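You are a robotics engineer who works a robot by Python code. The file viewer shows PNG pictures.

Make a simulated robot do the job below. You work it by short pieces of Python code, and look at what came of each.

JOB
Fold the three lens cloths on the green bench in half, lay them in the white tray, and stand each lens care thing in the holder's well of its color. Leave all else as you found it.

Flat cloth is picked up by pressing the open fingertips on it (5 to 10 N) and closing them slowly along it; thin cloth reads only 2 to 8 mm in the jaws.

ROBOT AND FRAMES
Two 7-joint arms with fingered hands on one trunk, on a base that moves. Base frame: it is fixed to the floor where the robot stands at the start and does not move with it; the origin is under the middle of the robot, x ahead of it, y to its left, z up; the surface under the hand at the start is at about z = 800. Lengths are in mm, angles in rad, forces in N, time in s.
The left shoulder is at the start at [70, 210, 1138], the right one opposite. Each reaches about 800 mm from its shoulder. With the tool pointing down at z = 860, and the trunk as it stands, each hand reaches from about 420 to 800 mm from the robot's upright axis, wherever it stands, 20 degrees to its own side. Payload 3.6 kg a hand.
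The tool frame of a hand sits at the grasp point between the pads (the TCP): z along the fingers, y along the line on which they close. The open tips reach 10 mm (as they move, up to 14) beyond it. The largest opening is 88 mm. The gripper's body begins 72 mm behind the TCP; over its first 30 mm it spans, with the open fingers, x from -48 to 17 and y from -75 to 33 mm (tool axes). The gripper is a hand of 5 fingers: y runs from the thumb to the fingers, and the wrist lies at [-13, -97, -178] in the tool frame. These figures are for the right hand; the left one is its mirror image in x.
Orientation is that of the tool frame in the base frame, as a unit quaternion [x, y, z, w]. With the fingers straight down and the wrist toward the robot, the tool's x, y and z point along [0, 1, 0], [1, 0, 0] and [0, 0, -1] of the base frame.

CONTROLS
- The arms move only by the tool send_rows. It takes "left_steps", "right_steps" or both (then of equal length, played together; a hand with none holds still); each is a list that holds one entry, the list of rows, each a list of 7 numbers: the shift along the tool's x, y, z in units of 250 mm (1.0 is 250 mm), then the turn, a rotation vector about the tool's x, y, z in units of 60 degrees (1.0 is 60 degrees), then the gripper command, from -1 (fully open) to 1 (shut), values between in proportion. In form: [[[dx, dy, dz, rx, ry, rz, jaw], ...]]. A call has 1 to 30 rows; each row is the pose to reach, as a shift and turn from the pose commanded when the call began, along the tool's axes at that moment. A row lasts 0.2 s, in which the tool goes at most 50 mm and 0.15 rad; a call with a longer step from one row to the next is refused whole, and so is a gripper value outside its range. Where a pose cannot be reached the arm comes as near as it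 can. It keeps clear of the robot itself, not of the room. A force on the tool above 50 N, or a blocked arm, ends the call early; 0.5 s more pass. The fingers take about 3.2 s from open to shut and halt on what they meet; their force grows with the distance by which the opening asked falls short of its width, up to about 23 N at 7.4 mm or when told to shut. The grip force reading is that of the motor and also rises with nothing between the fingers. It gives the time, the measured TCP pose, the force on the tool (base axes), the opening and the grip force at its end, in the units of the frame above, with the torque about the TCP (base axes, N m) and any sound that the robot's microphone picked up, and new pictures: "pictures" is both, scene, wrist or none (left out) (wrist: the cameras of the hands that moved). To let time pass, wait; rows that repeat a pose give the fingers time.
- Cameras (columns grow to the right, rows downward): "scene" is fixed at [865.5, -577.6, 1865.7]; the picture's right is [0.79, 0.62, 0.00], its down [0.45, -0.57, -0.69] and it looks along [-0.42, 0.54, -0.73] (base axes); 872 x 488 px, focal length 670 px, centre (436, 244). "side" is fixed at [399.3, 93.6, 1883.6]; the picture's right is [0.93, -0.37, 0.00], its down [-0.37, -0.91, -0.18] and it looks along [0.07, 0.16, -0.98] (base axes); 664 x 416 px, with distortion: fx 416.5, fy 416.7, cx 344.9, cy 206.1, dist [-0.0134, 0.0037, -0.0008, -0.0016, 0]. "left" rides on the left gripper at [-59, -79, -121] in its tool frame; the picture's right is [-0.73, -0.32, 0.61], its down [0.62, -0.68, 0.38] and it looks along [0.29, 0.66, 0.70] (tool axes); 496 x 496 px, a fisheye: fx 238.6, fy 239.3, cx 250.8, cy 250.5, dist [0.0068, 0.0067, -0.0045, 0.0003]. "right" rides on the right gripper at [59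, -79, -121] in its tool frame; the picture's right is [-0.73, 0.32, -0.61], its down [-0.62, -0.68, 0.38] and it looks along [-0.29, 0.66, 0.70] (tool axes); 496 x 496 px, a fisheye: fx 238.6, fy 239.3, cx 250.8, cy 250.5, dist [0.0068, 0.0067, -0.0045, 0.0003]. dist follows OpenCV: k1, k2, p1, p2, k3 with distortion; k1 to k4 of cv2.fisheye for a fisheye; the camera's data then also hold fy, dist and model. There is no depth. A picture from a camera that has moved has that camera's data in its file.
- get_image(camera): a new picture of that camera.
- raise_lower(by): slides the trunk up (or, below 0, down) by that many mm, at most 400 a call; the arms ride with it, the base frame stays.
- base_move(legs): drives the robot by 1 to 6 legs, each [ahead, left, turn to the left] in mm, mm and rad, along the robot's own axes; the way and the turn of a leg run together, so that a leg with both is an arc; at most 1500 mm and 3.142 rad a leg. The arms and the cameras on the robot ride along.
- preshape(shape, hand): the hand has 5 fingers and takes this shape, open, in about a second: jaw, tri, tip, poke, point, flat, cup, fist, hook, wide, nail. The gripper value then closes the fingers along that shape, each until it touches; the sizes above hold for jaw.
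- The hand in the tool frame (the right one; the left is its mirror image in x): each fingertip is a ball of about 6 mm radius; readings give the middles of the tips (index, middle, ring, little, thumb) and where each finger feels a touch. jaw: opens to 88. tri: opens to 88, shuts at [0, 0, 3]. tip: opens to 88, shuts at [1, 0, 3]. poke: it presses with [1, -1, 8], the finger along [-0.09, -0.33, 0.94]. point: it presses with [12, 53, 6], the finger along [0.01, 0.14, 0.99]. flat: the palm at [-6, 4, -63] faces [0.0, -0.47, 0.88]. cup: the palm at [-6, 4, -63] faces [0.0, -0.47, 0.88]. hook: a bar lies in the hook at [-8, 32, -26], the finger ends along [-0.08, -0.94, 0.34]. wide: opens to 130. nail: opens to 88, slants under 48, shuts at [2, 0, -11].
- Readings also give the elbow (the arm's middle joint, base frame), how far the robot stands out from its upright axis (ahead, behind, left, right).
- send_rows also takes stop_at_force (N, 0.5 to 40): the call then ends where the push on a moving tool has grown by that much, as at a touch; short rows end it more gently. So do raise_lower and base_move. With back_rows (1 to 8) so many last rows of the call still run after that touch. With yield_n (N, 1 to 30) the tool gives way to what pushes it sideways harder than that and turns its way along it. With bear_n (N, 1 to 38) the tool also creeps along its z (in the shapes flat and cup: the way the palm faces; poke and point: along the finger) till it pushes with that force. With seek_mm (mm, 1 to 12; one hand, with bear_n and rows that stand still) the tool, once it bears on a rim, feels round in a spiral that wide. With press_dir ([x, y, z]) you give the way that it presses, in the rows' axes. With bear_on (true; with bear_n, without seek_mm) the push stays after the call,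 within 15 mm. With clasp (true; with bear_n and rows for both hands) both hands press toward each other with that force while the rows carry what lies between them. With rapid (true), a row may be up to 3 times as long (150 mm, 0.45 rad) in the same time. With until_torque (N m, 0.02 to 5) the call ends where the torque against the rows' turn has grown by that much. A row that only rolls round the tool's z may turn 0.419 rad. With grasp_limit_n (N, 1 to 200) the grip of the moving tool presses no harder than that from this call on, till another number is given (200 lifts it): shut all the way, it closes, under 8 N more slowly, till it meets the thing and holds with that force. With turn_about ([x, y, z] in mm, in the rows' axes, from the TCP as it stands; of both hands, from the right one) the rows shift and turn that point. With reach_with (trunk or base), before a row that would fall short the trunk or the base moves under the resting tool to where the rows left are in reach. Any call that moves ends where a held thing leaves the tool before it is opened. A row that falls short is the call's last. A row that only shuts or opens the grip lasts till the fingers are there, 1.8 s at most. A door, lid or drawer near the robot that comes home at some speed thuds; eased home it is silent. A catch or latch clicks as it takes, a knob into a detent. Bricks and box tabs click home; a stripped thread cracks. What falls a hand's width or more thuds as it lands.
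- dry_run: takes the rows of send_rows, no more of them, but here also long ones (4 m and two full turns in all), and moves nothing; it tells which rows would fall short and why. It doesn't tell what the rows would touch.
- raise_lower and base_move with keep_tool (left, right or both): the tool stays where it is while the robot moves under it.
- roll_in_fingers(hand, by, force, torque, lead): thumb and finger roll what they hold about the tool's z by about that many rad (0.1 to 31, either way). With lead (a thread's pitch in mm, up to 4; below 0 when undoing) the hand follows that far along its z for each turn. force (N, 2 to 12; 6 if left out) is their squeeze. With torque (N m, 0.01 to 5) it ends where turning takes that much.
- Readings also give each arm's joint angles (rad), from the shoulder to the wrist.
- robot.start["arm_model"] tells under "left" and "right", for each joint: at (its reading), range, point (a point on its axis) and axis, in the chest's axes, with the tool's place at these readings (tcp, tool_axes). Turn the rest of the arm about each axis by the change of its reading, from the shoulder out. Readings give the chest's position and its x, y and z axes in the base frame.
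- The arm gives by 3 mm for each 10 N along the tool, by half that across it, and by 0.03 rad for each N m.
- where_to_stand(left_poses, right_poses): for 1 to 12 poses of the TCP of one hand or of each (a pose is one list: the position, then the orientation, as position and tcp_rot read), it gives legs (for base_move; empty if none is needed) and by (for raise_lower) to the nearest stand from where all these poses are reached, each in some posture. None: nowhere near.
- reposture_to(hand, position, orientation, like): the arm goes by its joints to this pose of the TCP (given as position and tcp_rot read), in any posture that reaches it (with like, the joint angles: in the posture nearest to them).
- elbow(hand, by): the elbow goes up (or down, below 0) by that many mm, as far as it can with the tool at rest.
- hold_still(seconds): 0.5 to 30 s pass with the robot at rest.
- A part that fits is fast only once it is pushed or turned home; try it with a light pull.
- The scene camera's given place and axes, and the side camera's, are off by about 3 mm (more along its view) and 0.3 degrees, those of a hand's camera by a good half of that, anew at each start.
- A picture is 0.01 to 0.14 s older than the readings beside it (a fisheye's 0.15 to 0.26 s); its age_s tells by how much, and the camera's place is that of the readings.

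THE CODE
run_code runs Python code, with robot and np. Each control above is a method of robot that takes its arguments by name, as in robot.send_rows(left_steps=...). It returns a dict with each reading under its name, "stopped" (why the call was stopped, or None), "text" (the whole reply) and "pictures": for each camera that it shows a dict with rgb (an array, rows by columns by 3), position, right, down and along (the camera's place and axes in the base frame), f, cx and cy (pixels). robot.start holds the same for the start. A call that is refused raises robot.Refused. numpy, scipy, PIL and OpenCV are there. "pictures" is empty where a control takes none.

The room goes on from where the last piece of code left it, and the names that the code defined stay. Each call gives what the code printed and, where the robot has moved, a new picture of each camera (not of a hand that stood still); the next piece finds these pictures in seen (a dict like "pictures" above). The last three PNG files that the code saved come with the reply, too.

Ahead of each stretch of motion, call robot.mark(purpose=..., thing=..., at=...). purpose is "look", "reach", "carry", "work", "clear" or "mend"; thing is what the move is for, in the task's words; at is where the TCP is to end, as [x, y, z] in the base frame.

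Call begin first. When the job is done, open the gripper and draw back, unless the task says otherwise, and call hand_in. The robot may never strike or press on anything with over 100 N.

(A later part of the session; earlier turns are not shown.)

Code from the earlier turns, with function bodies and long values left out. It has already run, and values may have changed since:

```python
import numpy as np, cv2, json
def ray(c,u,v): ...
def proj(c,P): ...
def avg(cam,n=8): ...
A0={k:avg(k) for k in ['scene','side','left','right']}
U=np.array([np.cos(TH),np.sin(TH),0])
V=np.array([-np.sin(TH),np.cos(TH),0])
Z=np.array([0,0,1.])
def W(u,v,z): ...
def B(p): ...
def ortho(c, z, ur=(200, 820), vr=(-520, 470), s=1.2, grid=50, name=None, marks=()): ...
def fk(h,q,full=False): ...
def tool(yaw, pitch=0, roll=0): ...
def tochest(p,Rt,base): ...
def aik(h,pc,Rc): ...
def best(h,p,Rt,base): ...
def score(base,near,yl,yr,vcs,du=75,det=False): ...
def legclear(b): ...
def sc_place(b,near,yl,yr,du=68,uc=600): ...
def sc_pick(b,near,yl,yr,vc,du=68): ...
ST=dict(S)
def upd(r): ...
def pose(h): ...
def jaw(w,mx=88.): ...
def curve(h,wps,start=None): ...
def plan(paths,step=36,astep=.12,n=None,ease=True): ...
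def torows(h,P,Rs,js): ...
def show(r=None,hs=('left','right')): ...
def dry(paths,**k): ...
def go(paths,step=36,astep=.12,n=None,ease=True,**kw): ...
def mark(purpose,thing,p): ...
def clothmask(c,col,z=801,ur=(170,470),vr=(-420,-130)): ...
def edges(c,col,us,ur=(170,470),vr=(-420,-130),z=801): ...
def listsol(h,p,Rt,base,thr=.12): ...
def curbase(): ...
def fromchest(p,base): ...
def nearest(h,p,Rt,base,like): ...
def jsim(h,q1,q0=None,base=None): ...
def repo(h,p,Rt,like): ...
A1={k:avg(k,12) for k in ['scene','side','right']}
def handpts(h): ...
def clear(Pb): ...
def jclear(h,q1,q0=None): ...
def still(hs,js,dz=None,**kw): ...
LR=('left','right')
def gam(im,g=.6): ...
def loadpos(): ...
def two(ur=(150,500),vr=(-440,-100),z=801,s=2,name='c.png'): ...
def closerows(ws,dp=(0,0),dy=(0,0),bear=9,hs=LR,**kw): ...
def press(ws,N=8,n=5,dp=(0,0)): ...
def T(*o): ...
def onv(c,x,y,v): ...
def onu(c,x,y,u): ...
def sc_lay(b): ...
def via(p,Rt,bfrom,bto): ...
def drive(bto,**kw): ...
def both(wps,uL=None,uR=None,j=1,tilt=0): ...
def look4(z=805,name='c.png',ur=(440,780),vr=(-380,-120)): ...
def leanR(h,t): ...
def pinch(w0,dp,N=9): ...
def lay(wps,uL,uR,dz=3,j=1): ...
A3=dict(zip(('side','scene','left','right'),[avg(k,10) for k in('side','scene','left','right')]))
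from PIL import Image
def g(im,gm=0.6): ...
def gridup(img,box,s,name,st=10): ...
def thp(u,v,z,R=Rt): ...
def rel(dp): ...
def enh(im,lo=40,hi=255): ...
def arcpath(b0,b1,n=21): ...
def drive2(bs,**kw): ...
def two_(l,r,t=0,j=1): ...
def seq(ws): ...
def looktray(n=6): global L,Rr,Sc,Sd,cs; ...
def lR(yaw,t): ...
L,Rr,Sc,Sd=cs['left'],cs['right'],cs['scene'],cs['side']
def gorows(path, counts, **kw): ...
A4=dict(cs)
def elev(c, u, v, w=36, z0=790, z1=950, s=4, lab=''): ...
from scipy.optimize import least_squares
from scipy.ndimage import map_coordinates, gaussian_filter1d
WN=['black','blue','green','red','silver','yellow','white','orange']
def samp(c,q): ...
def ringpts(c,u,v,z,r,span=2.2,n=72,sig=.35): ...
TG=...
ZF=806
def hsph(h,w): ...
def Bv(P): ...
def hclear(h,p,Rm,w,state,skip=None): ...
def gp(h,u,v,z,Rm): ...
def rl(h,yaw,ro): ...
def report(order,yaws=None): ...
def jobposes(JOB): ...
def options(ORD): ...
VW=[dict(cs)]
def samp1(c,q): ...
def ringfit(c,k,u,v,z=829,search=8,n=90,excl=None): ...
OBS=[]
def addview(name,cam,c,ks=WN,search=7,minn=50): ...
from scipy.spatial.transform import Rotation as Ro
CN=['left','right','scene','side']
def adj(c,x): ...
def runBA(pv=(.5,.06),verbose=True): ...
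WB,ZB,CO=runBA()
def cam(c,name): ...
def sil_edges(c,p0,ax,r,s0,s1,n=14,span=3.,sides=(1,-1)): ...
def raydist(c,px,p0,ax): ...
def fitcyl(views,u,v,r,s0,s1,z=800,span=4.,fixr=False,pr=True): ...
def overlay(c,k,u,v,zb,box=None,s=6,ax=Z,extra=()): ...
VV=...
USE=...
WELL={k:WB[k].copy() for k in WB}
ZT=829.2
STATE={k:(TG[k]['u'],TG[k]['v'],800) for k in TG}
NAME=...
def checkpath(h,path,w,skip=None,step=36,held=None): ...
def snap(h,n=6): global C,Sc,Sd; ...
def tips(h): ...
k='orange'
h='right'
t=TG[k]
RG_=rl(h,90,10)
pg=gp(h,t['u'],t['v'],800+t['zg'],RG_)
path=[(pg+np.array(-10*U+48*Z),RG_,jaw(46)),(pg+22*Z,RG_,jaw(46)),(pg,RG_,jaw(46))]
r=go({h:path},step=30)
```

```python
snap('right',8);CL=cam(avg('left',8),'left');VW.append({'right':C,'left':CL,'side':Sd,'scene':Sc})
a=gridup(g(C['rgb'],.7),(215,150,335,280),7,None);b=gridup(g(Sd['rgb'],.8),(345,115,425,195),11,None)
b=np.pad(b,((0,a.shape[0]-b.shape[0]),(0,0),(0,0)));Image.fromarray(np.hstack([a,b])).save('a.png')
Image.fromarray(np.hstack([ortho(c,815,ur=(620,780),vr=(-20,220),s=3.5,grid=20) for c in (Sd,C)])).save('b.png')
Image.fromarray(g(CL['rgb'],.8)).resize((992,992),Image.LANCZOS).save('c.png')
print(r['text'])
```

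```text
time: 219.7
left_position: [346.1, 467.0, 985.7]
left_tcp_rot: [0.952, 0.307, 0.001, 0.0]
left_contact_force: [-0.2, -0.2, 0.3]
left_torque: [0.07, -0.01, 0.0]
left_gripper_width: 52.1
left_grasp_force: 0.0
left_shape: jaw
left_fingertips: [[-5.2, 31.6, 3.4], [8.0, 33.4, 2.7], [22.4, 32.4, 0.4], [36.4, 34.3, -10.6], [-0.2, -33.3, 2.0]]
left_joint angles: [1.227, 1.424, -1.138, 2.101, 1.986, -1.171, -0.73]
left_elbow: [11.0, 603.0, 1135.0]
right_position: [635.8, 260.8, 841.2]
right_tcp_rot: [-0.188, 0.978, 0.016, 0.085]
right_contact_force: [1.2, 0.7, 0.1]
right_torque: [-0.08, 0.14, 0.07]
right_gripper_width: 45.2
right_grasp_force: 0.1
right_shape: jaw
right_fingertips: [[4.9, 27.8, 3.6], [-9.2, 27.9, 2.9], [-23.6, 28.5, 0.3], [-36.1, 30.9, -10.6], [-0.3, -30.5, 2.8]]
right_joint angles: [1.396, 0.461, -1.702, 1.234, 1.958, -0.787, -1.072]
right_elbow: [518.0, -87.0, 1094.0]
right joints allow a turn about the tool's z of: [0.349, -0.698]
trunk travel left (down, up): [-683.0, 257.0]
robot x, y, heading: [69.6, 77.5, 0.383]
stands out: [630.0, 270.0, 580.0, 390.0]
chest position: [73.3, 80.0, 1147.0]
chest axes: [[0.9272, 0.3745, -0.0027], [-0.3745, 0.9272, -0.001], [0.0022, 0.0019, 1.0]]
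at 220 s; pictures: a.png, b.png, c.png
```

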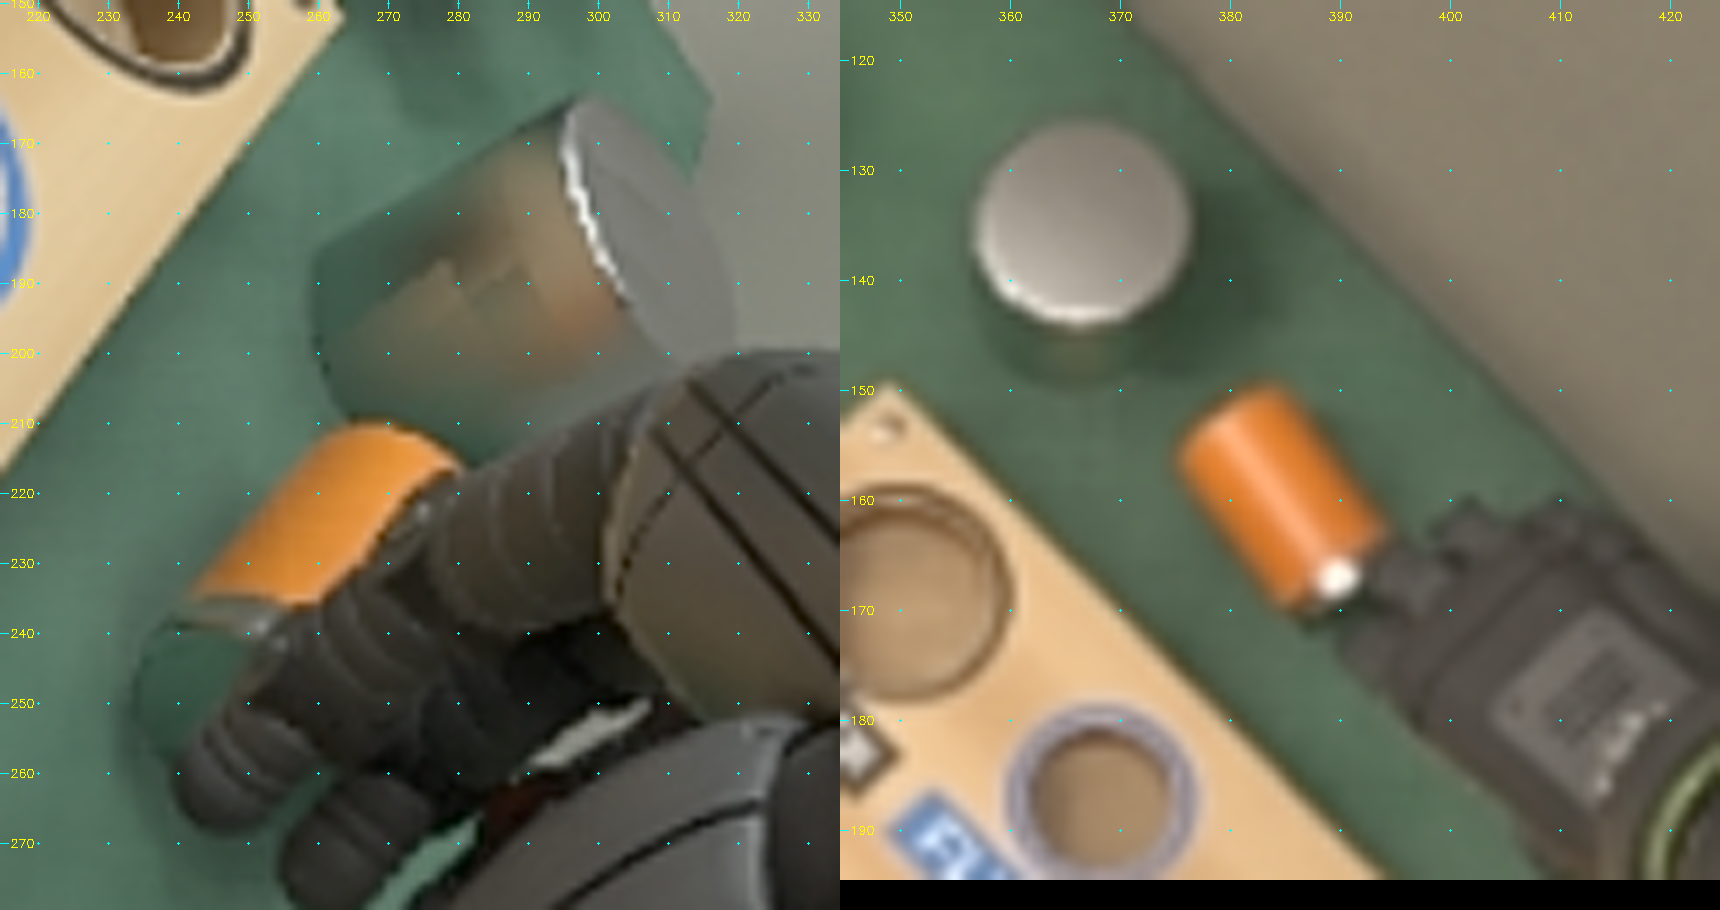

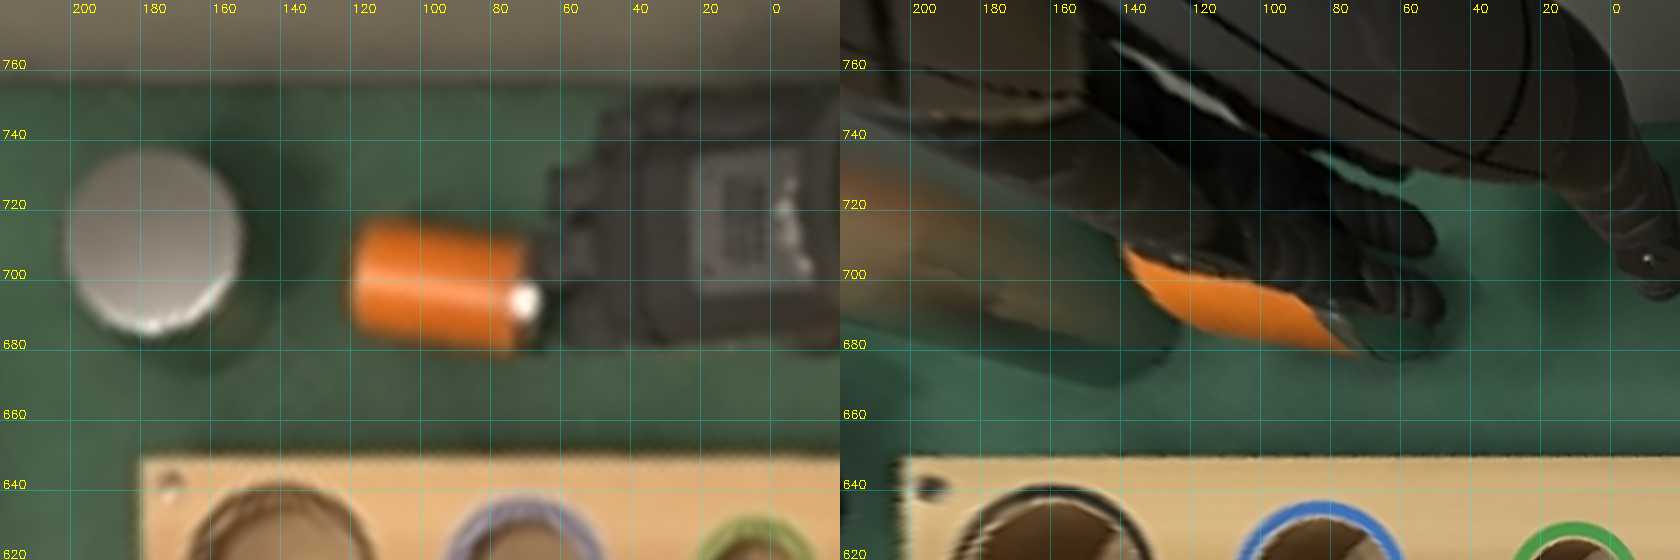

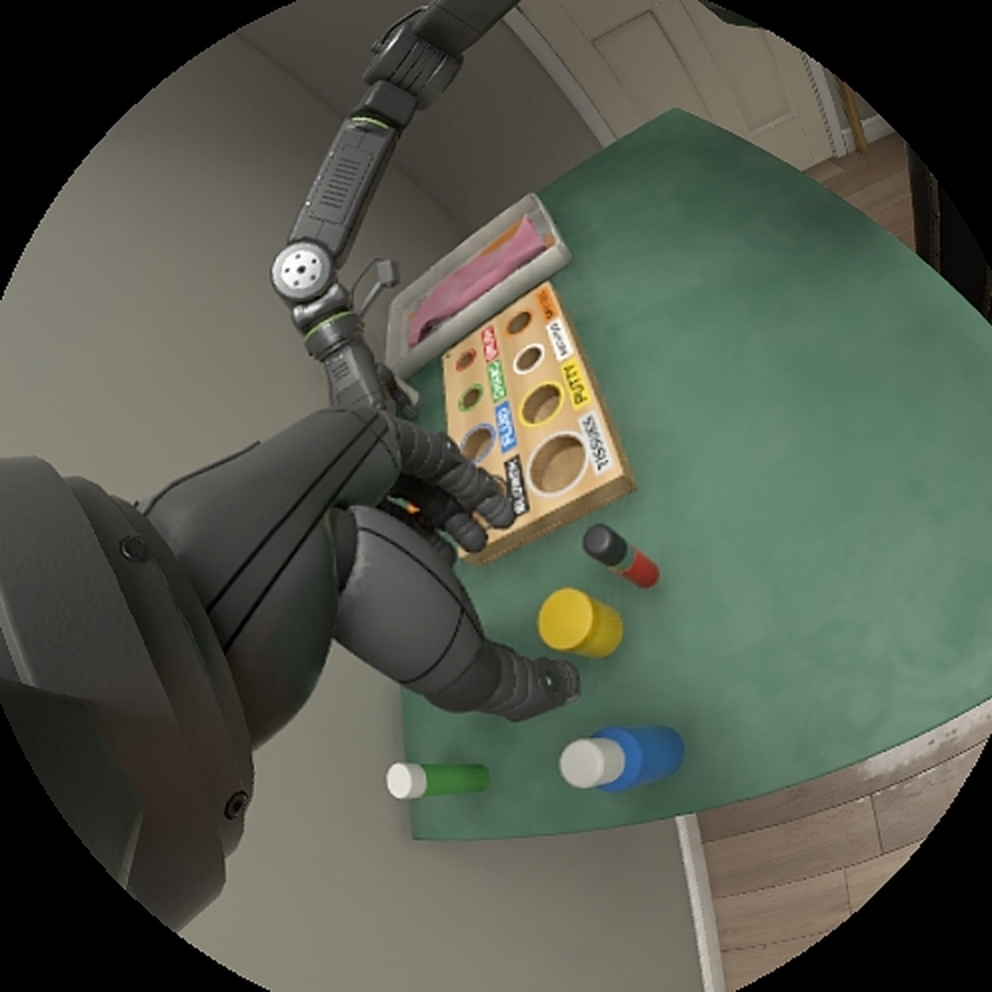

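```python
def fitlying(views,c0,ang,r=15.3):
    for it in range(4):
        ax=np.sin(ang)*U+np.cos(ang)*V;p0=W(c0[0],c0[1],800.3+r);E=[]
        for c,sides,s0,s1 in views:
            for sg,px,gm,s,dr in sil_edges(c,p0,ax,r,s0,s1,span=3 if it==0 else 2,sides=sides):E.append((c['position'],ray(c,*px),c['f']/np.linalg.norm(c['position']-p0)))
        O_=np.array([e[0] for e in E]);D=np.array([e[1] for e in E]);w=np.array([e[2] for e in E])
        def res(x):
            a=np.sin(x[1])*U+np.cos(x[1])*V;N=np.cross(D,a);N/=np.linalg.norm(N,axis=1)[:,None]
            return w*(np.abs(((O_-W(x[0],c0[1],800.3+r))*N).sum(1))-r)
        f=least_squares(res,[c0[0],ang],loss='cauchy',f_scale=.3);c0=(f.x[0],c0[1]);ang=f.x[1]
    print('u',c0[0],'ang',np.degrees(ang),(np.abs(f.fun)<.5).sum(),len(E));return c0,ang
jc,jang=fitlying([(Sd,(1,-1),-14,20),(C,(1,-1),-12,22)],(696.5,91),np.radians(8))
ja=np.sin(jang)*U+np.cos(jang)*V;JC=W(*jc,815.6)
def circ(p,ax,r):
    a=np.linspace(0,2*np.pi,50);e1=np.cross(ax,Z if abs(ax[2])<.9 else V);e1/=np.linalg.norm(e1);e2=np.cross(ax,e1);return p+r*(np.cos(a)[:,None]*e1+np.sin(a)[:,None]*e2)
def draw(c,curves,box=None,size=700,pad=10,gm=.7):
    Q=[proj(c,x) for x in curves];A=np.concatenate(Q)
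    if box is None:
        m=(A.min(0)+A.max(0))/2;hh=(A.max(0)-A.min(0)).max()/2+pad;box=(m[0]-hh,m[1]-hh,2*hh)
    s=size/box[2];M=np.array([[s,0,(-box[0]+.5)*s-.5],[0,s,(-box[1]+.5)*s-.5]]);im=cv2.warpAffine(g(c['rgb'],gm),M,(size,size),flags=cv2.INTER_CUBIC)
    cols=[(255,0,255),(255,0,255),(0,255,255),(0,255,255),(255,255,255),(255,255,255)]
    for i,q in enumerate(Q):
        for p in q@M[:,:2].T+M[:,2]: cv2.circle(im,(int(p[0]*16),int(p[1]*16)),16,cols[i%6],-1,cv2.LINE_AA,4)
    return im
cv=[circ(JC+25.5*ja,ja,15.3),circ(JC-25.5*ja,ja,15.3)]
Image.fromarray(np.hstack([draw(Sd,cv),draw(C,cv)])).save('a.png')
STATE.pop('orange',None);b=curbase();yw=-np.degrees(jang)
for rho in (25,30,45):
    Rp=tool(yw,0,rho);G=JC-11*ja;pp=G-Rp@np.array([-2,0,3.])
    m,q,el=best('right',pp,Rp,b);print('rho',rho,'pick',round(m,2),q.round(2),hclear('right',pp,Rp,43,STATE))
    for y in (30,45,60,75,90,105,120):
        Rq=rl('right',y,90-rho);pq=gp('right',*WELL['orange'],ZF+36.5,Rq);m,q,el=best('right',pq,Rq,b)
        print('   place',y,round(m,2),None if q is None else q.round(2),None if q is None else B(fromchest(el,b)).round(),'%.0f %s'%hclear('right',pq,Rq,40,STATE))
```

```text
u 697.5256185604009 ang 8.631686685915936 42 53
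rho 25 pick 0.63 [ 1.42  0.31 -1.91  1.45  0.66 -0.78  1.97] (np.float64(2.9439398645553183), 'bench')
   place 30 -0.15 [ 1.89 -0.41 -2.72  2.07  0.91 -1.56  1.82] [ 436.  -27. 1209.] -1 holder
   place 45 -0.23 [ 1.88 -0.36 -2.8   2.2   0.58 -1.63  1.83] [ 445.  -44. 1206.] -1 holder
   place 60 -0.06 [ 0.99  0.74 -1.88  2.28 -0.47 -1.48  0.45] [ 369. -347. 1005.] -1 holder
   place 75 0.2 [ 1.25  0.84 -2.16  2.31 -0.55 -1.18  0.58] [ 373. -374. 1060.] -1 holder
   place 90 0.24 [ 1.35  0.98 -2.23  2.28 -0.73 -0.79  0.65] [ 350. -402. 1086.] -1 holder
   place 105 0.33 [ 1.32  1.09 -2.14  2.18 -1.08 -0.37  0.89] [ 322. -423. 1092.] -1 holder
   place 120 0.47 [ 0.4   1.1  -0.96  2.05  2.08 -0.36 -2.53] [ 247. -424. 1005.] -14 tray
rho 30 pick 0.68 [ 1.36  0.36 -1.85  1.47  0.58 -0.73  2.  ] (np.float64(1.198076211353282), 'bench')
   place 30 -0.12 [ 1.91 -0.33 -2.68  2.1  -2.29  1.53 -1.32] [ 444.  -49. 1218.] -0 holder
   place 45 -0.2 [ 1.87 -0.2  -2.73  2.23 -2.66  1.61 -1.39] [ 459.  -88. 1210.] -0 holder
   place 60 0.01 [ 0.93  0.78 -1.76  2.31 -0.38 -1.41  0.41] [ 357. -356. 1000.] -0 holder
   place 75 0.18 [ 1.48  0.76 -2.36  2.33 -0.44 -1.19  0.76] [ 402. -356. 1104.] -0 holder
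   place 90 0.22 [ 1.4   0.98 -2.24  2.29 -0.6  -0.73  0.64] [ 352. -403. 1097.] -0 holder
   place 105 0.32 [ 1.38  1.09 -2.14  2.2  -0.86 -0.3   0.77] [ 325. -422. 1100.] -0 holder
   place 120 0.45 [ 0.76  1.15 -1.35  2.06  2.16 -0.28 -2.46] [ 277. -430. 1042.] -1 tray
rho 45 pick 0.74 [ 1.19  0.46 -1.71  1.48  0.34 -0.53  2.17] (np.float64(-3.627922061357822), 'bench')
   place 30 -0.03 [ 1.95 -0.06 -2.6   2.2   0.68 -1.41  1.81] [ 459. -126. 1236.] 1 holder
   place 45 -0.03 [ 1.85  0.21 -2.55  2.29 -2.83  1.44 -1.62] [ 466. -207. 1206.] 1 holder
   place 60 0.16 [ 0.95  0.85 -1.61  2.34 -0.04 -1.26  0.41] [ 350. -372. 1016.] 1 holder
   place 75 0.17 [ 1.65  0.79 -2.37  2.34 -0.16 -0.94  0.83] [ 399. -364. 1143.] 1 holder
   place 90 0.23 [ 1.56  0.98 -2.23  2.28 -0.12 -0.54  0.5 ] [ 358. -403. 1126.] 1 holder
   place 105 0.33 [ 1.5   1.06 -2.13  2.18  0.38 -0.19 -0.17] [ 338. -417. 1120.] 1 holder
   place 120 0.46 [ 1.4   1.08 -1.96  2.05  2.11 -0.29 -2.05] [ 331. -420. 1108.] 1 holder
at 220 s; pictures: a.png
```

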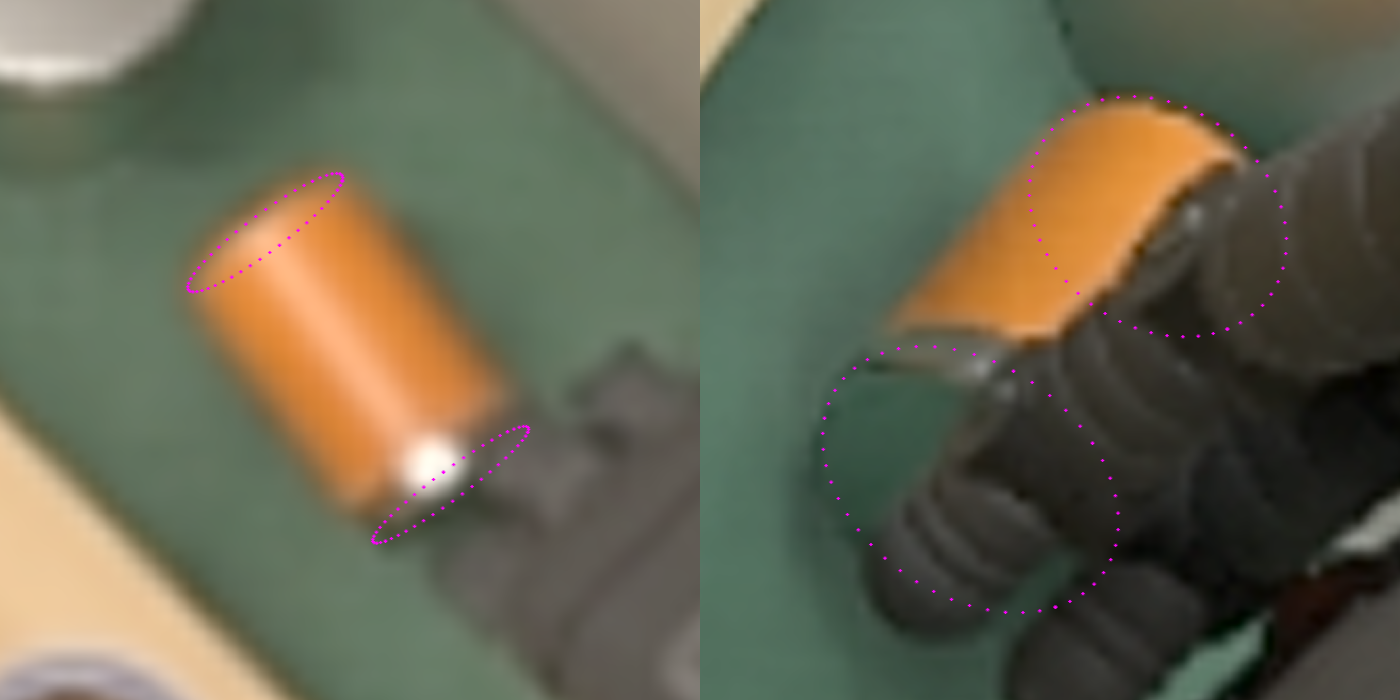

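```python
def simpath(h,path,q0=None,start=None,w=40,skip=None,every=4):
    global pose
    old=pose
    if start is not None: pose=lambda hh:start
    try: P,Rs,js=plan({h:path},step=12,astep=.05,ease=False)[h]
    finally: pose=old
    q=np.array(ST[h+'_joint angles']) if q0 is None else q0;b=curbase();mn=(1e9,'',None);mm=9
    for i,(p,Rm) in enumerate(zip(P,Rs)):
        Q,mg,el,wr=aik(h,*tochest(p,Rm,b));cost=((Q-q)**2).sum(1)+.6*np.maximum(.45-mg,0)**2+1e-5*np.maximum(1040-el[:,2]-b[3],0)**2
        j=cost.argmin();dq=np.abs(Q[j]-q).max();q=Q[j];cl=hclear(h,p,Rm,w,STATE,skip);mm=min(mm,mg[j])
        if cl[0]<mn[0]:mn=(cl[0],cl[1],B(p).round())
        if every and(i%every==0 or i==len(P)-1):print(i,B(p).round(),q.round(2),'m %.2f dq %.2f'%(mg[j],dq),'el',B(fromchest(el[j],b)).round(),'%.0f %s'%cl)
    print('min clear %.1f'%mn[0],mn[1:],'min margin %.2f'%mm);return q
rho=27;Rp=tool(yw,0,rho);G=JC-12.5*ja+1*Z;pp=G-Rp@np.array([-2,-1.,3.])
p0,R0=pose('right')
path1=[(p0+45*Z,R0,jaw(46)),(W(680,30,905),tool(45,0,5),jaw(46)),(pp+np.array(70*Z-6*U-8*V),tool(5,0,21),jaw(45)),(pp+38*Z,Rp,jaw(45))]
STATE['orange_l']=None;STATE.pop('orange_l')
q1=simpath('right',path1+[(pp,Rp,jaw(45))],w=45)
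d=dry({'right':path1})
Rq=rl('right',92,90-rho);hov=gp('right',*WELL['orange'],ZT+6+38,Rq)
Rmid=tool(40,0,-20)
path2=[(pp+50*Z,Rp,None),(W(640,20,920),Rmid,None),(hov+40*Z+np.array(25*U+12*V),rl('right',80,55),None),(hov,Rq,None)]
q2=simpath('right',path2,q0=q1,start=(pp,Rp),w=30)
```

```text
0 [687.   8. 856.] [ 1.43  0.46 -1.7   1.24  1.97 -0.81 -1.06] m 0.59 dq 0.03 el [ 451. -271. 1101.] 35 holder
4 [687.   9. 889.] [ 1.49  0.49 -1.7   1.3   1.95 -0.83 -0.94] m 0.59 dq 0.07 el [ 451. -278. 1120.] 35 wall
8 [685.  11. 897.] [ 1.5   0.51 -1.7   1.36  1.85 -0.78 -0.65] m 0.63 dq 0.08 el [ 449. -284. 1124.] 28 wall
12 [683.  17. 902.] [ 1.51  0.52 -1.7   1.41  1.71 -0.75 -0.33] m 0.66 dq 0.08 el [ 448. -287. 1125.] 22 wall
16 [681.  24. 904.] [ 1.51  0.51 -1.69  1.46  1.57 -0.76 -0.  ] m 0.66 dq 0.08 el [ 448. -286. 1125.] 18 wall
20 [680.  31. 905.] [ 1.5   0.51 -1.68  1.49  1.43 -0.78  0.31] m 0.64 dq 0.08 el [ 449. -283. 1124.] 15 wall
24 [681.  41. 904.] [ 1.48  0.5  -1.67  1.52  1.28 -0.77  0.62] m 0.65 dq 0.08 el [ 449. -282. 1119.] 14 wall
28 [684.  53. 900.] [ 1.46  0.48 -1.66  1.54  1.13 -0.79  0.93] m 0.63 dq 0.08 el [ 451. -276. 1112.] 14 wall
32 [688.  65. 895.] [ 1.43  0.45 -1.65  1.54  0.99 -0.83  1.23] m 0.59 dq 0.07 el [ 453. -267. 1104.] 15 wall
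36 [692.  74. 885.] [ 1.39  0.42 -1.65  1.55  0.84 -0.88  1.51] m 0.54 dq 0.07 el [ 454. -259. 1093.] 19 wall
40 [697.  79. 857.] [ 1.31  0.39 -1.65  1.53  0.66 -0.9   1.79] m 0.51 dq 0.06 el [ 452. -250. 1070.] 18 wall
43 [697.  79. 820.] [ 1.24  0.37 -1.66  1.46  0.59 -0.85  1.8 ] m 0.57 dq 0.03 el [ 447. -243. 1049.] 3 bench
min clear 3.2 ('bench', array([697.,  79., 820.])) min margin 0.51
rows 19 every row is in reach
right fingertips at the last pose, as now bent (base frame): [[646.0, 341.0, 858.0], [648.0, 329.0, 851.0], [653.0, 315.0, 847.0], [658.0, 301.0, 851.0], [590.0, 324.0, 855.0]]
0 [697.  79. 834.] [ 1.27  0.38 -1.66  1.49  0.61 -0.87  1.8 ] m 0.54 dq 0.03 el [ 449. -246. 1057.] 17 bench
4 [697.  79. 874.] [ 1.35  0.39 -1.65  1.55  0.7  -0.93  1.73] m 0.48 dq 0.05 el [ 454. -251. 1080.] 21 wall
8 [693.  75. 889.] [ 1.39  0.39 -1.64  1.57  0.75 -0.98  1.52] m 0.44 dq 0.05 el [ 457. -251. 1092.] 24 wall
12 [685.  66. 901.] [ 1.42  0.41 -1.63  1.61  0.78 -1.02  1.32] m 0.39 dq 0.05 el [ 457. -255. 1102.] 27 wall
16 [674.  55. 910.] [ 1.45  0.43 -1.63  1.67  0.8  -1.07  1.14] m 0.34 dq 0.04 el [ 456. -262. 1110.] 36 wall
20 [662.  41. 916.] [ 1.47  0.46 -1.63  1.74  0.8  -1.12  0.98] m 0.29 dq 0.04 el [ 454. -270. 1116.] 48 wall
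24 [648.  28. 919.] [ 1.48  0.49 -1.64  1.82  0.79 -1.17  0.82] m 0.24 dq 0.04 el [ 451. -278. 1119.] 63 wall
28 [635.  15. 920.] [ 1.48  0.53 -1.65  1.91  0.73 -1.19  0.69] m 0.22 dq 0.04 el [ 445. -291. 1119.] 79 holder
32 [619.   0. 919.] [ 1.46  0.62 -1.69  2.06  0.58 -1.15  0.62] m 0.26 dq 0.04 el [ 432. -316. 1115.] 79 holder
36 [602. -16. 918.] [ 1.45  0.72 -1.74  2.19  0.42 -1.1   0.53] m 0.31 dq 0.04 el [ 414. -342. 1111.] 77 holder
40 [582. -32. 916.] [ 1.42  0.83 -1.8   2.3   0.24 -1.03  0.44] m 0.21 dq 0.05 el [ 392. -369. 1107.] 75 holder
44 [563. -46. 914.] [ 1.4   0.95 -1.87  2.38  0.05 -0.93  0.34] m 0.13 dq 0.05 el [ 366. -393. 1103.] 71 holder
48 [544. -56. 893.] [ 1.31  1.06 -1.94  2.39 -0.26 -0.74  0.33] m 0.12 dq 0.10 el [ 333. -416. 1092.] 51 holder
50 [534. -61. 873.] [ 1.23  1.1  -1.96  2.35 -0.49 -0.63  0.39] m 0.16 dq 0.12 el [ 318. -423. 1081.] 30 holder
min clear 17.5 ('bench', array([697.,  79., 834.])) min margin 0.11
at 220 s; pictures: scene, side
```

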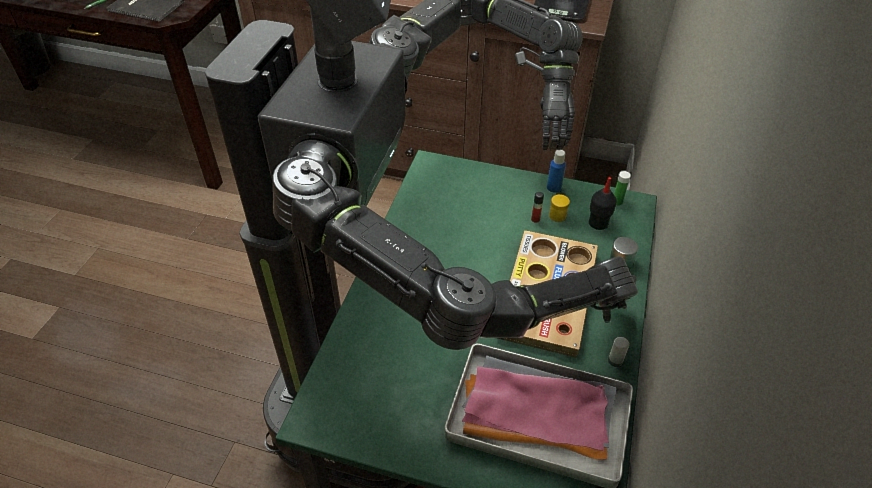

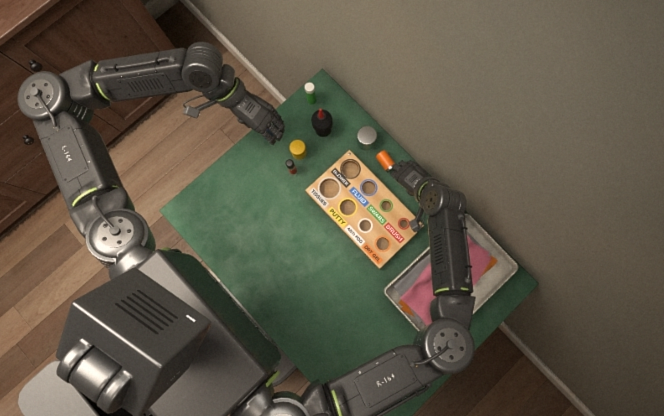

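```python
path1=[(p0+45*Z-3*U,R0,jaw(46)),(W(660,30,905),tool(45,0,5),jaw(46)),(pp+np.array(70*Z-16*U-8*V),tool(5,0,21),jaw(46)),(pp+40*Z,Rp,jaw(46))]
mark('mend',NAME['orange'],pp)
r=go({'right':path1},step=22,astep=.11);show(hs=['right']);print(B(pp+40*Z))
snap('right',8)
Image.fromarray(np.hstack([draw(C,cv,pad=25),draw(Sc,cv,pad=25)])).save('a.png')
```

```text
t 224.3 stopped None base [93.24 46.44] 0.3 chest z 1145.4
right [696.94  78.23 860.2 ] yaw -9.0 z [0.07, 0.454, -0.888] F [-1.32 -0.88 -0.8 ] w 45.2 g 0.0 q [ 1.47  0.37 -1.85  1.55  0.7  -0.83  1.96] el [ 460. -247. 1108.]
[696.7   78.91 860.18]
at 224 s; pictures: scene, right, side, a.png
```

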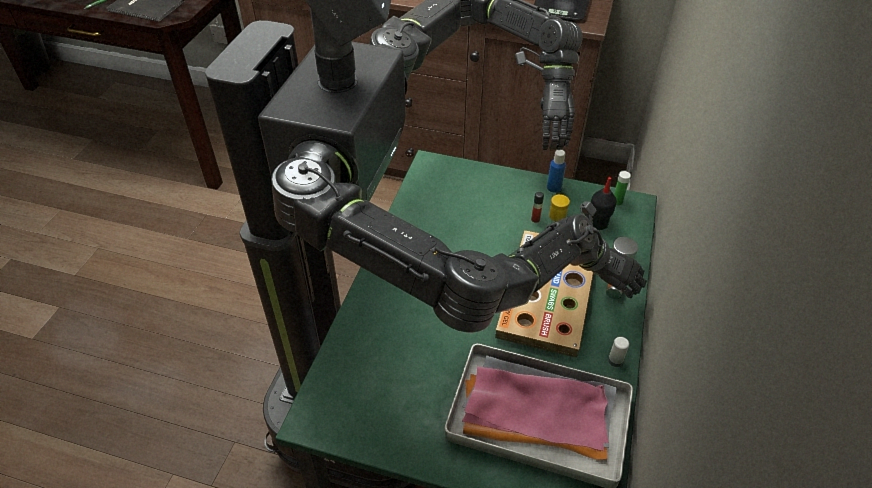

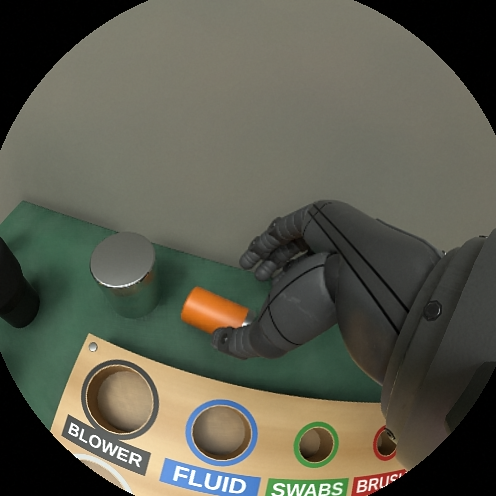

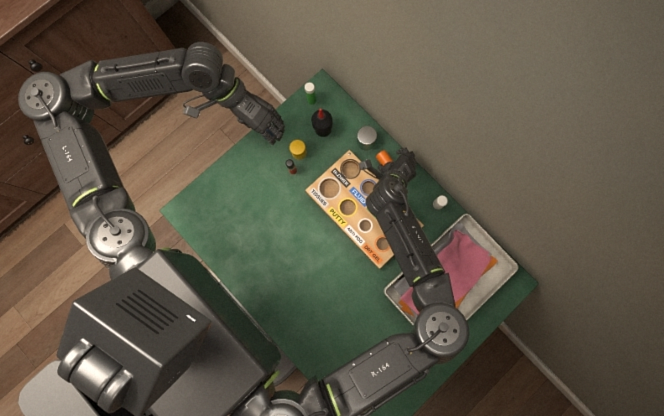

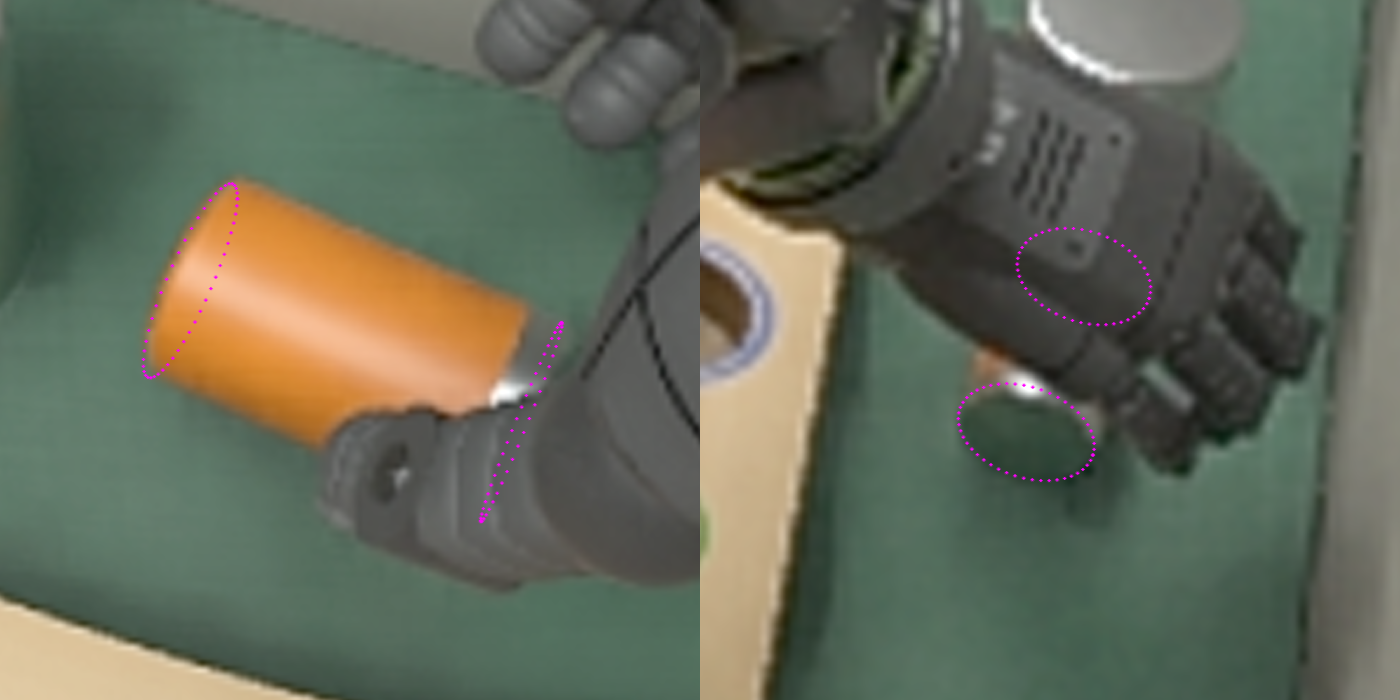

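```python
def raw(c,name): return adj(c,-CO[name])
addview('V1R','right',raw(VW[1]['right'],'right'),['black','blue','green','red','yellow','white','silver'],search=4)
addview('V2R','right',raw(C,'right'),['black','blue','green'],search=4)
Cprev=C
r=go({'right':[(pp,Rp,None)]},n=8,stop_at_force=5);show(hs=['right']);print(B(pp),tips('right').round(1))
snap('right',8)
def tipc(h,c):
    p,Rm=pose(h);out=[]
    for t_ in np.array(ST[h+'_fingertips'])[[0,1,4]]:
        P=p+Rm@t_;d=P-c['position'];out.append(circ(P,d/np.linalg.norm(d),6))
    return out
Image.fromarray(np.hstack([draw(C,cv+tipc('right',C),pad=15,size=900),draw(Sc,cv,pad=25,size=900)])).save('a.png')
```

```text
V1R black 610.33 136.91 r 27.22 n 76 rms 0.22 
V1R blue 610.39 67.14 r 22.84 n 90 rms 0.14 
V1R green 610.68 1.34 r 17.40 n 90 rms 0.05 
V1R red 610.75 -63.50 r 15.67 n 90 rms 0.06 
V1R yellow 534.83 66.80 r 24.96 n 90 rms 0.10 
V1R white 534.96 1.16 r 19.07 n 90 rms 0.07 
V1R silver 534.80 136.15 r 30.16 n 65 rms 0.22 
V2R black 611.14 139.05 r 27.49 n 81 rms 0.08 
V2R blue 610.32 69.32 r 22.96 n 90 rms 0.06 
V2R green 609.67 3.55 r 17.36 n 90 rms 0.08 
t 226.5 stopped None base [93.24 46.44] 0.3 chest z 1147.8
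right [697.25  79.29 820.2 ] yaw -8.5 z [0.068, 0.443, -0.894] F [-1.28 -0.78  0.7 ] w 45.2 g 0.0 q [ 1.39  0.34 -1.87  1.47  0.62 -0.77  1.97] el [ 459. -238. 1085.]
[696.7   78.91 820.18] [[725.6  81.1 819.2]
 [723.8  68.3 813.5]
 [722.4  54.3 809.4]
 [722.3  38.1 813.5]
 [667.2  84.8 817.5]]
at 226 s; pictures: scene, right, side, a.png
```

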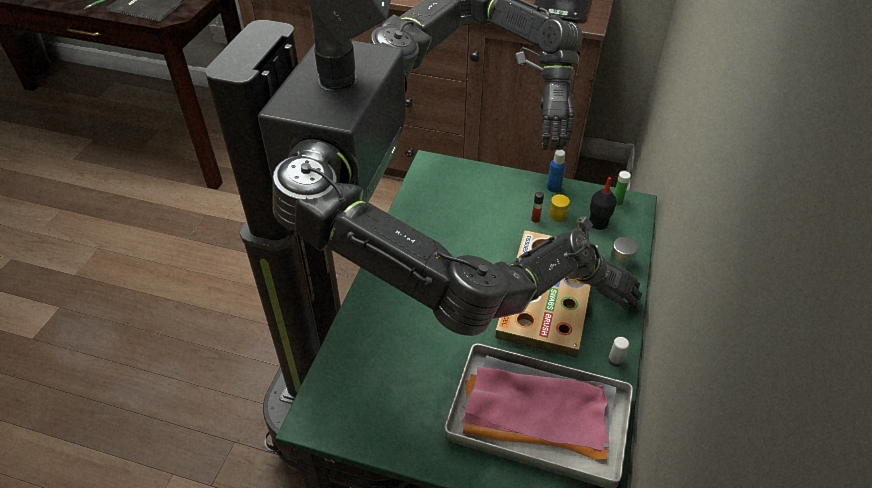

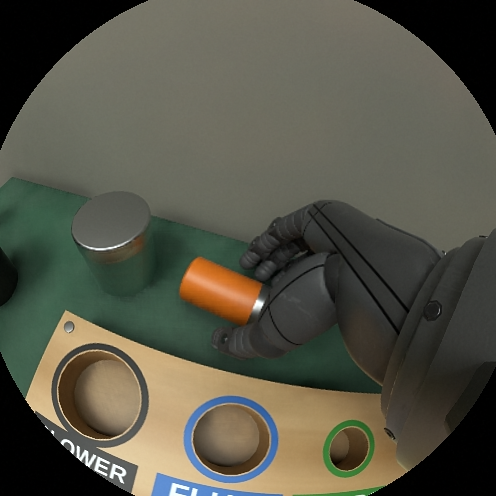

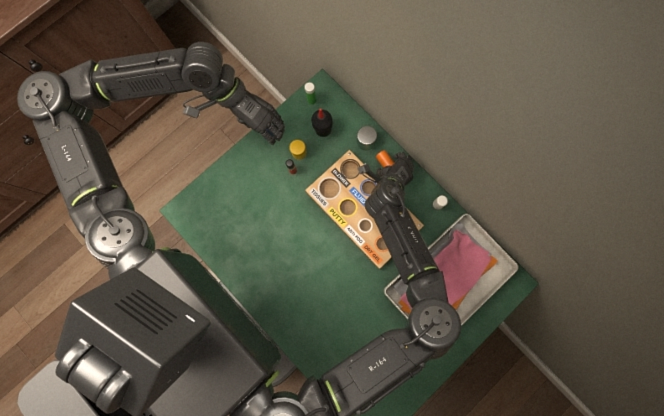

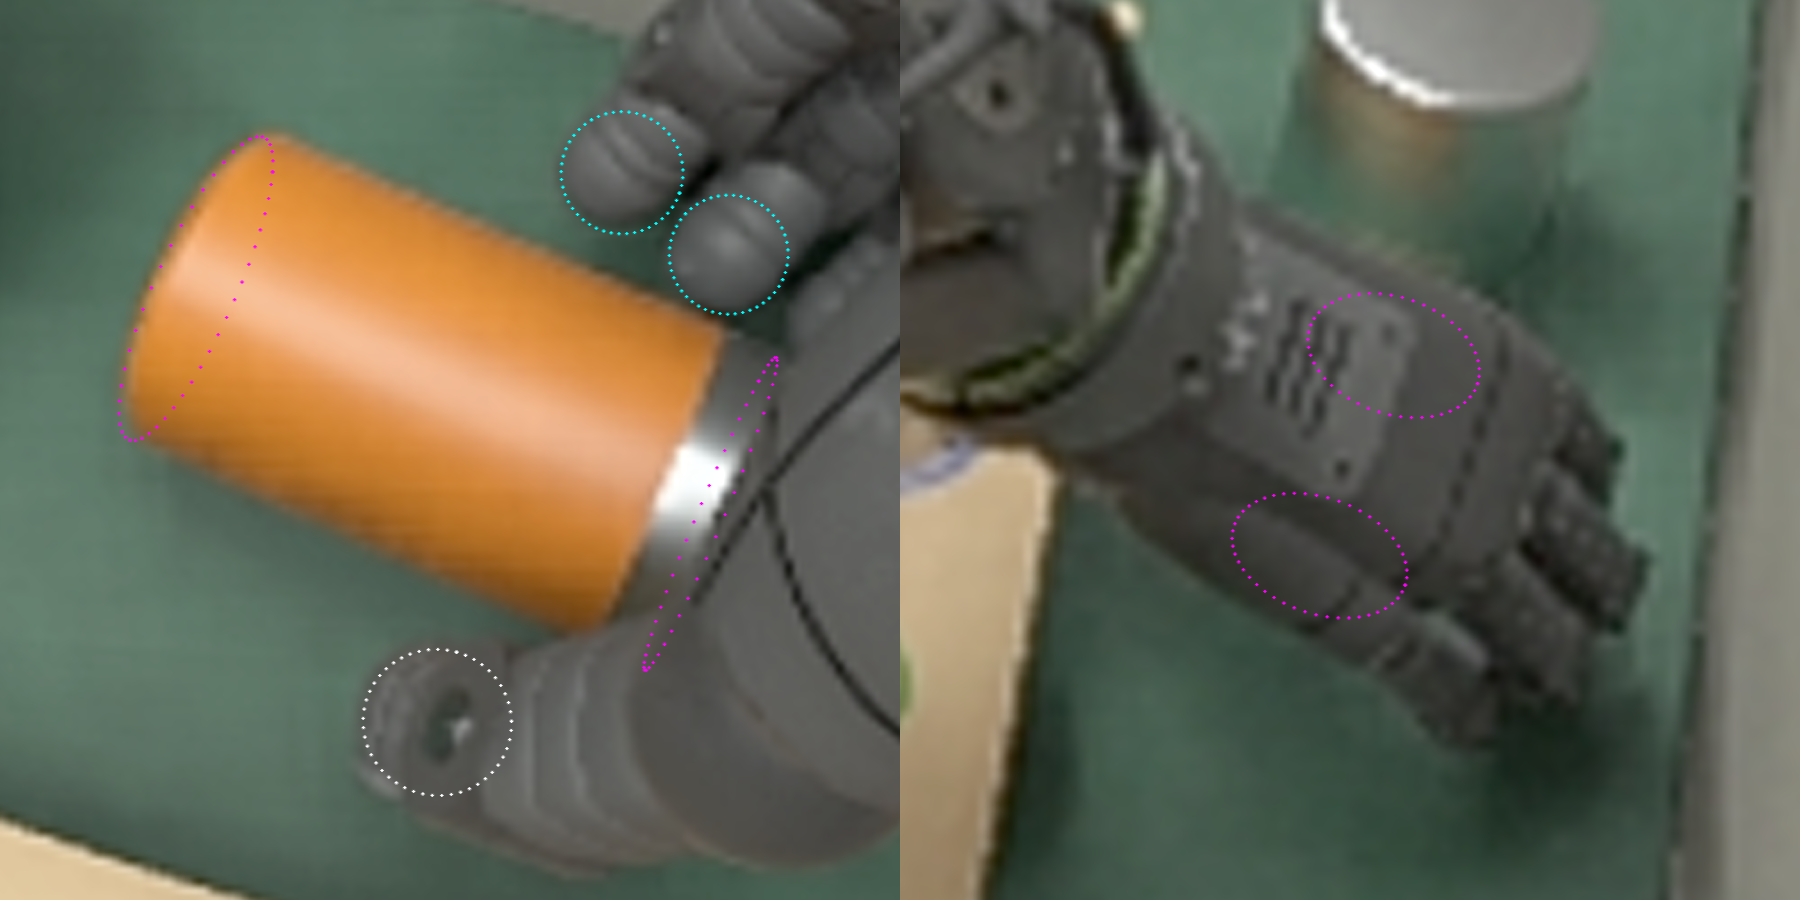

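```python
addview('V3R','right',raw(C,'right'),['black','blue','green'],search=4)
WB,ZB,CO2=runBA()
r=still(['right'],[jaw(23)],grasp_limit_n=14);show(hs=['right']);print(r['text'][r['text'].find('right_position'):r['text'].find('right_joint')],tips('right').round(1))
snap('right',8)
Image.fromarray(draw(C,cv+tipc('right',C),pad=15,size=900)).save('a.png')
```

```text
V3R black 610.30 138.12 r 27.45 n 81 rms 0.08 
V3R blue 610.31 68.42 r 23.03 n 90 rms 0.05 
V3R green 610.46 2.33 r 17.48 n 90 rms 0.05 
z 828.65 +- 1.14 cost 32.1 n 170
{'black': [612.52, 137.27], 'blue': [612.33, 68.39], 'green': [612.36, 3.27], 'red': [612.33, -60.92], 'silver': [537.58, 137.2], 'yellow': [537.36, 68.45], 'white': [537.29, 3.38], 'orange': [537.25, -60.71]} [0.41 0.51]
left [-0.38 -0.31 -1.31 -0.03 -0.01 -0.1 ]
right [ 0.63 -0.28  3.21 -0.15 -0.12  0.08]
scene [ 0.19  0.72 -1.92  0.    0.05 -0.06]
side [ 0.42  0.74  0.69 -0.09  0.05 -0.01]
A0L [ 0.22 -0.42 -0.33  0.04  0.03 -0.01]
A0R [-0.03  0.02 -0.25 -0.01 -0.02  0.01]
A4R [-0.51  0.09  0.14 -0.01 -0.04 -0.01]
V0L [-0.29  0.35  0.12 -0.04 -0.03 -0.01]
V0R [-0.06 -0.17  0.45 -0.02  0.03  0.05]
V1R [ 0.44 -0.09  0.19  0.01  0.03  0.03]
V2R [ 0.36  0.17  0.01  0.02 -0.09 -0.32]
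V3R [-0.08 -0.06 -0.17 -0.02  0.04  0.06]
t 228.1 stopped None base [93.24 46.44] 0.3 chest z 1147.7
right [697.46  79.   820.2 ] yaw -8.5 z [0.068, 0.443, -0.894] F [-0.92 -1.25  0.7 ] w 26.7 g 12.9 q [ 1.39  0.34 -1.87  1.47  0.62 -0.78  1.97] el [ 459. -238. 1085.]
right_position: [619.4, 330.2, 820.2]
right_tcp_rot: [0.605, 0.762, 0.144, -0.18]
right_contact_force: [-0.4, -1.5, 0.7]
right_mean force: [-0.62, -1.32, 0.69]
right_torque: [0.09, -0.02, 0.05]
right_gripper_width: 26.7
right_grasp_force: 12.9
right_shape: jaw
right_fingertips: [[4.8, 19.8, 3.2], [-9.8, 20.6, 2.7], [-23.4, 15.8, 0.2], [-35.6, 16.0, -9.8], [-0.5, -18.5, 2.4]]
right_touch: [[5.3, 17.0, 4.9], [-10.3, 17.3, 3.3], [-19.4, 13.8, 1.6], -, [0.9, -14.3, 2.4]]
 [[717.9  81.7 819.5]
 [716.7  68.5 813.4]
 [710.   56.1 809.5]
 [707.9  40.8 813. ]
 [679.3  82.4 817.8]]
at 228 s; pictures: scene, right, side, a.png
```

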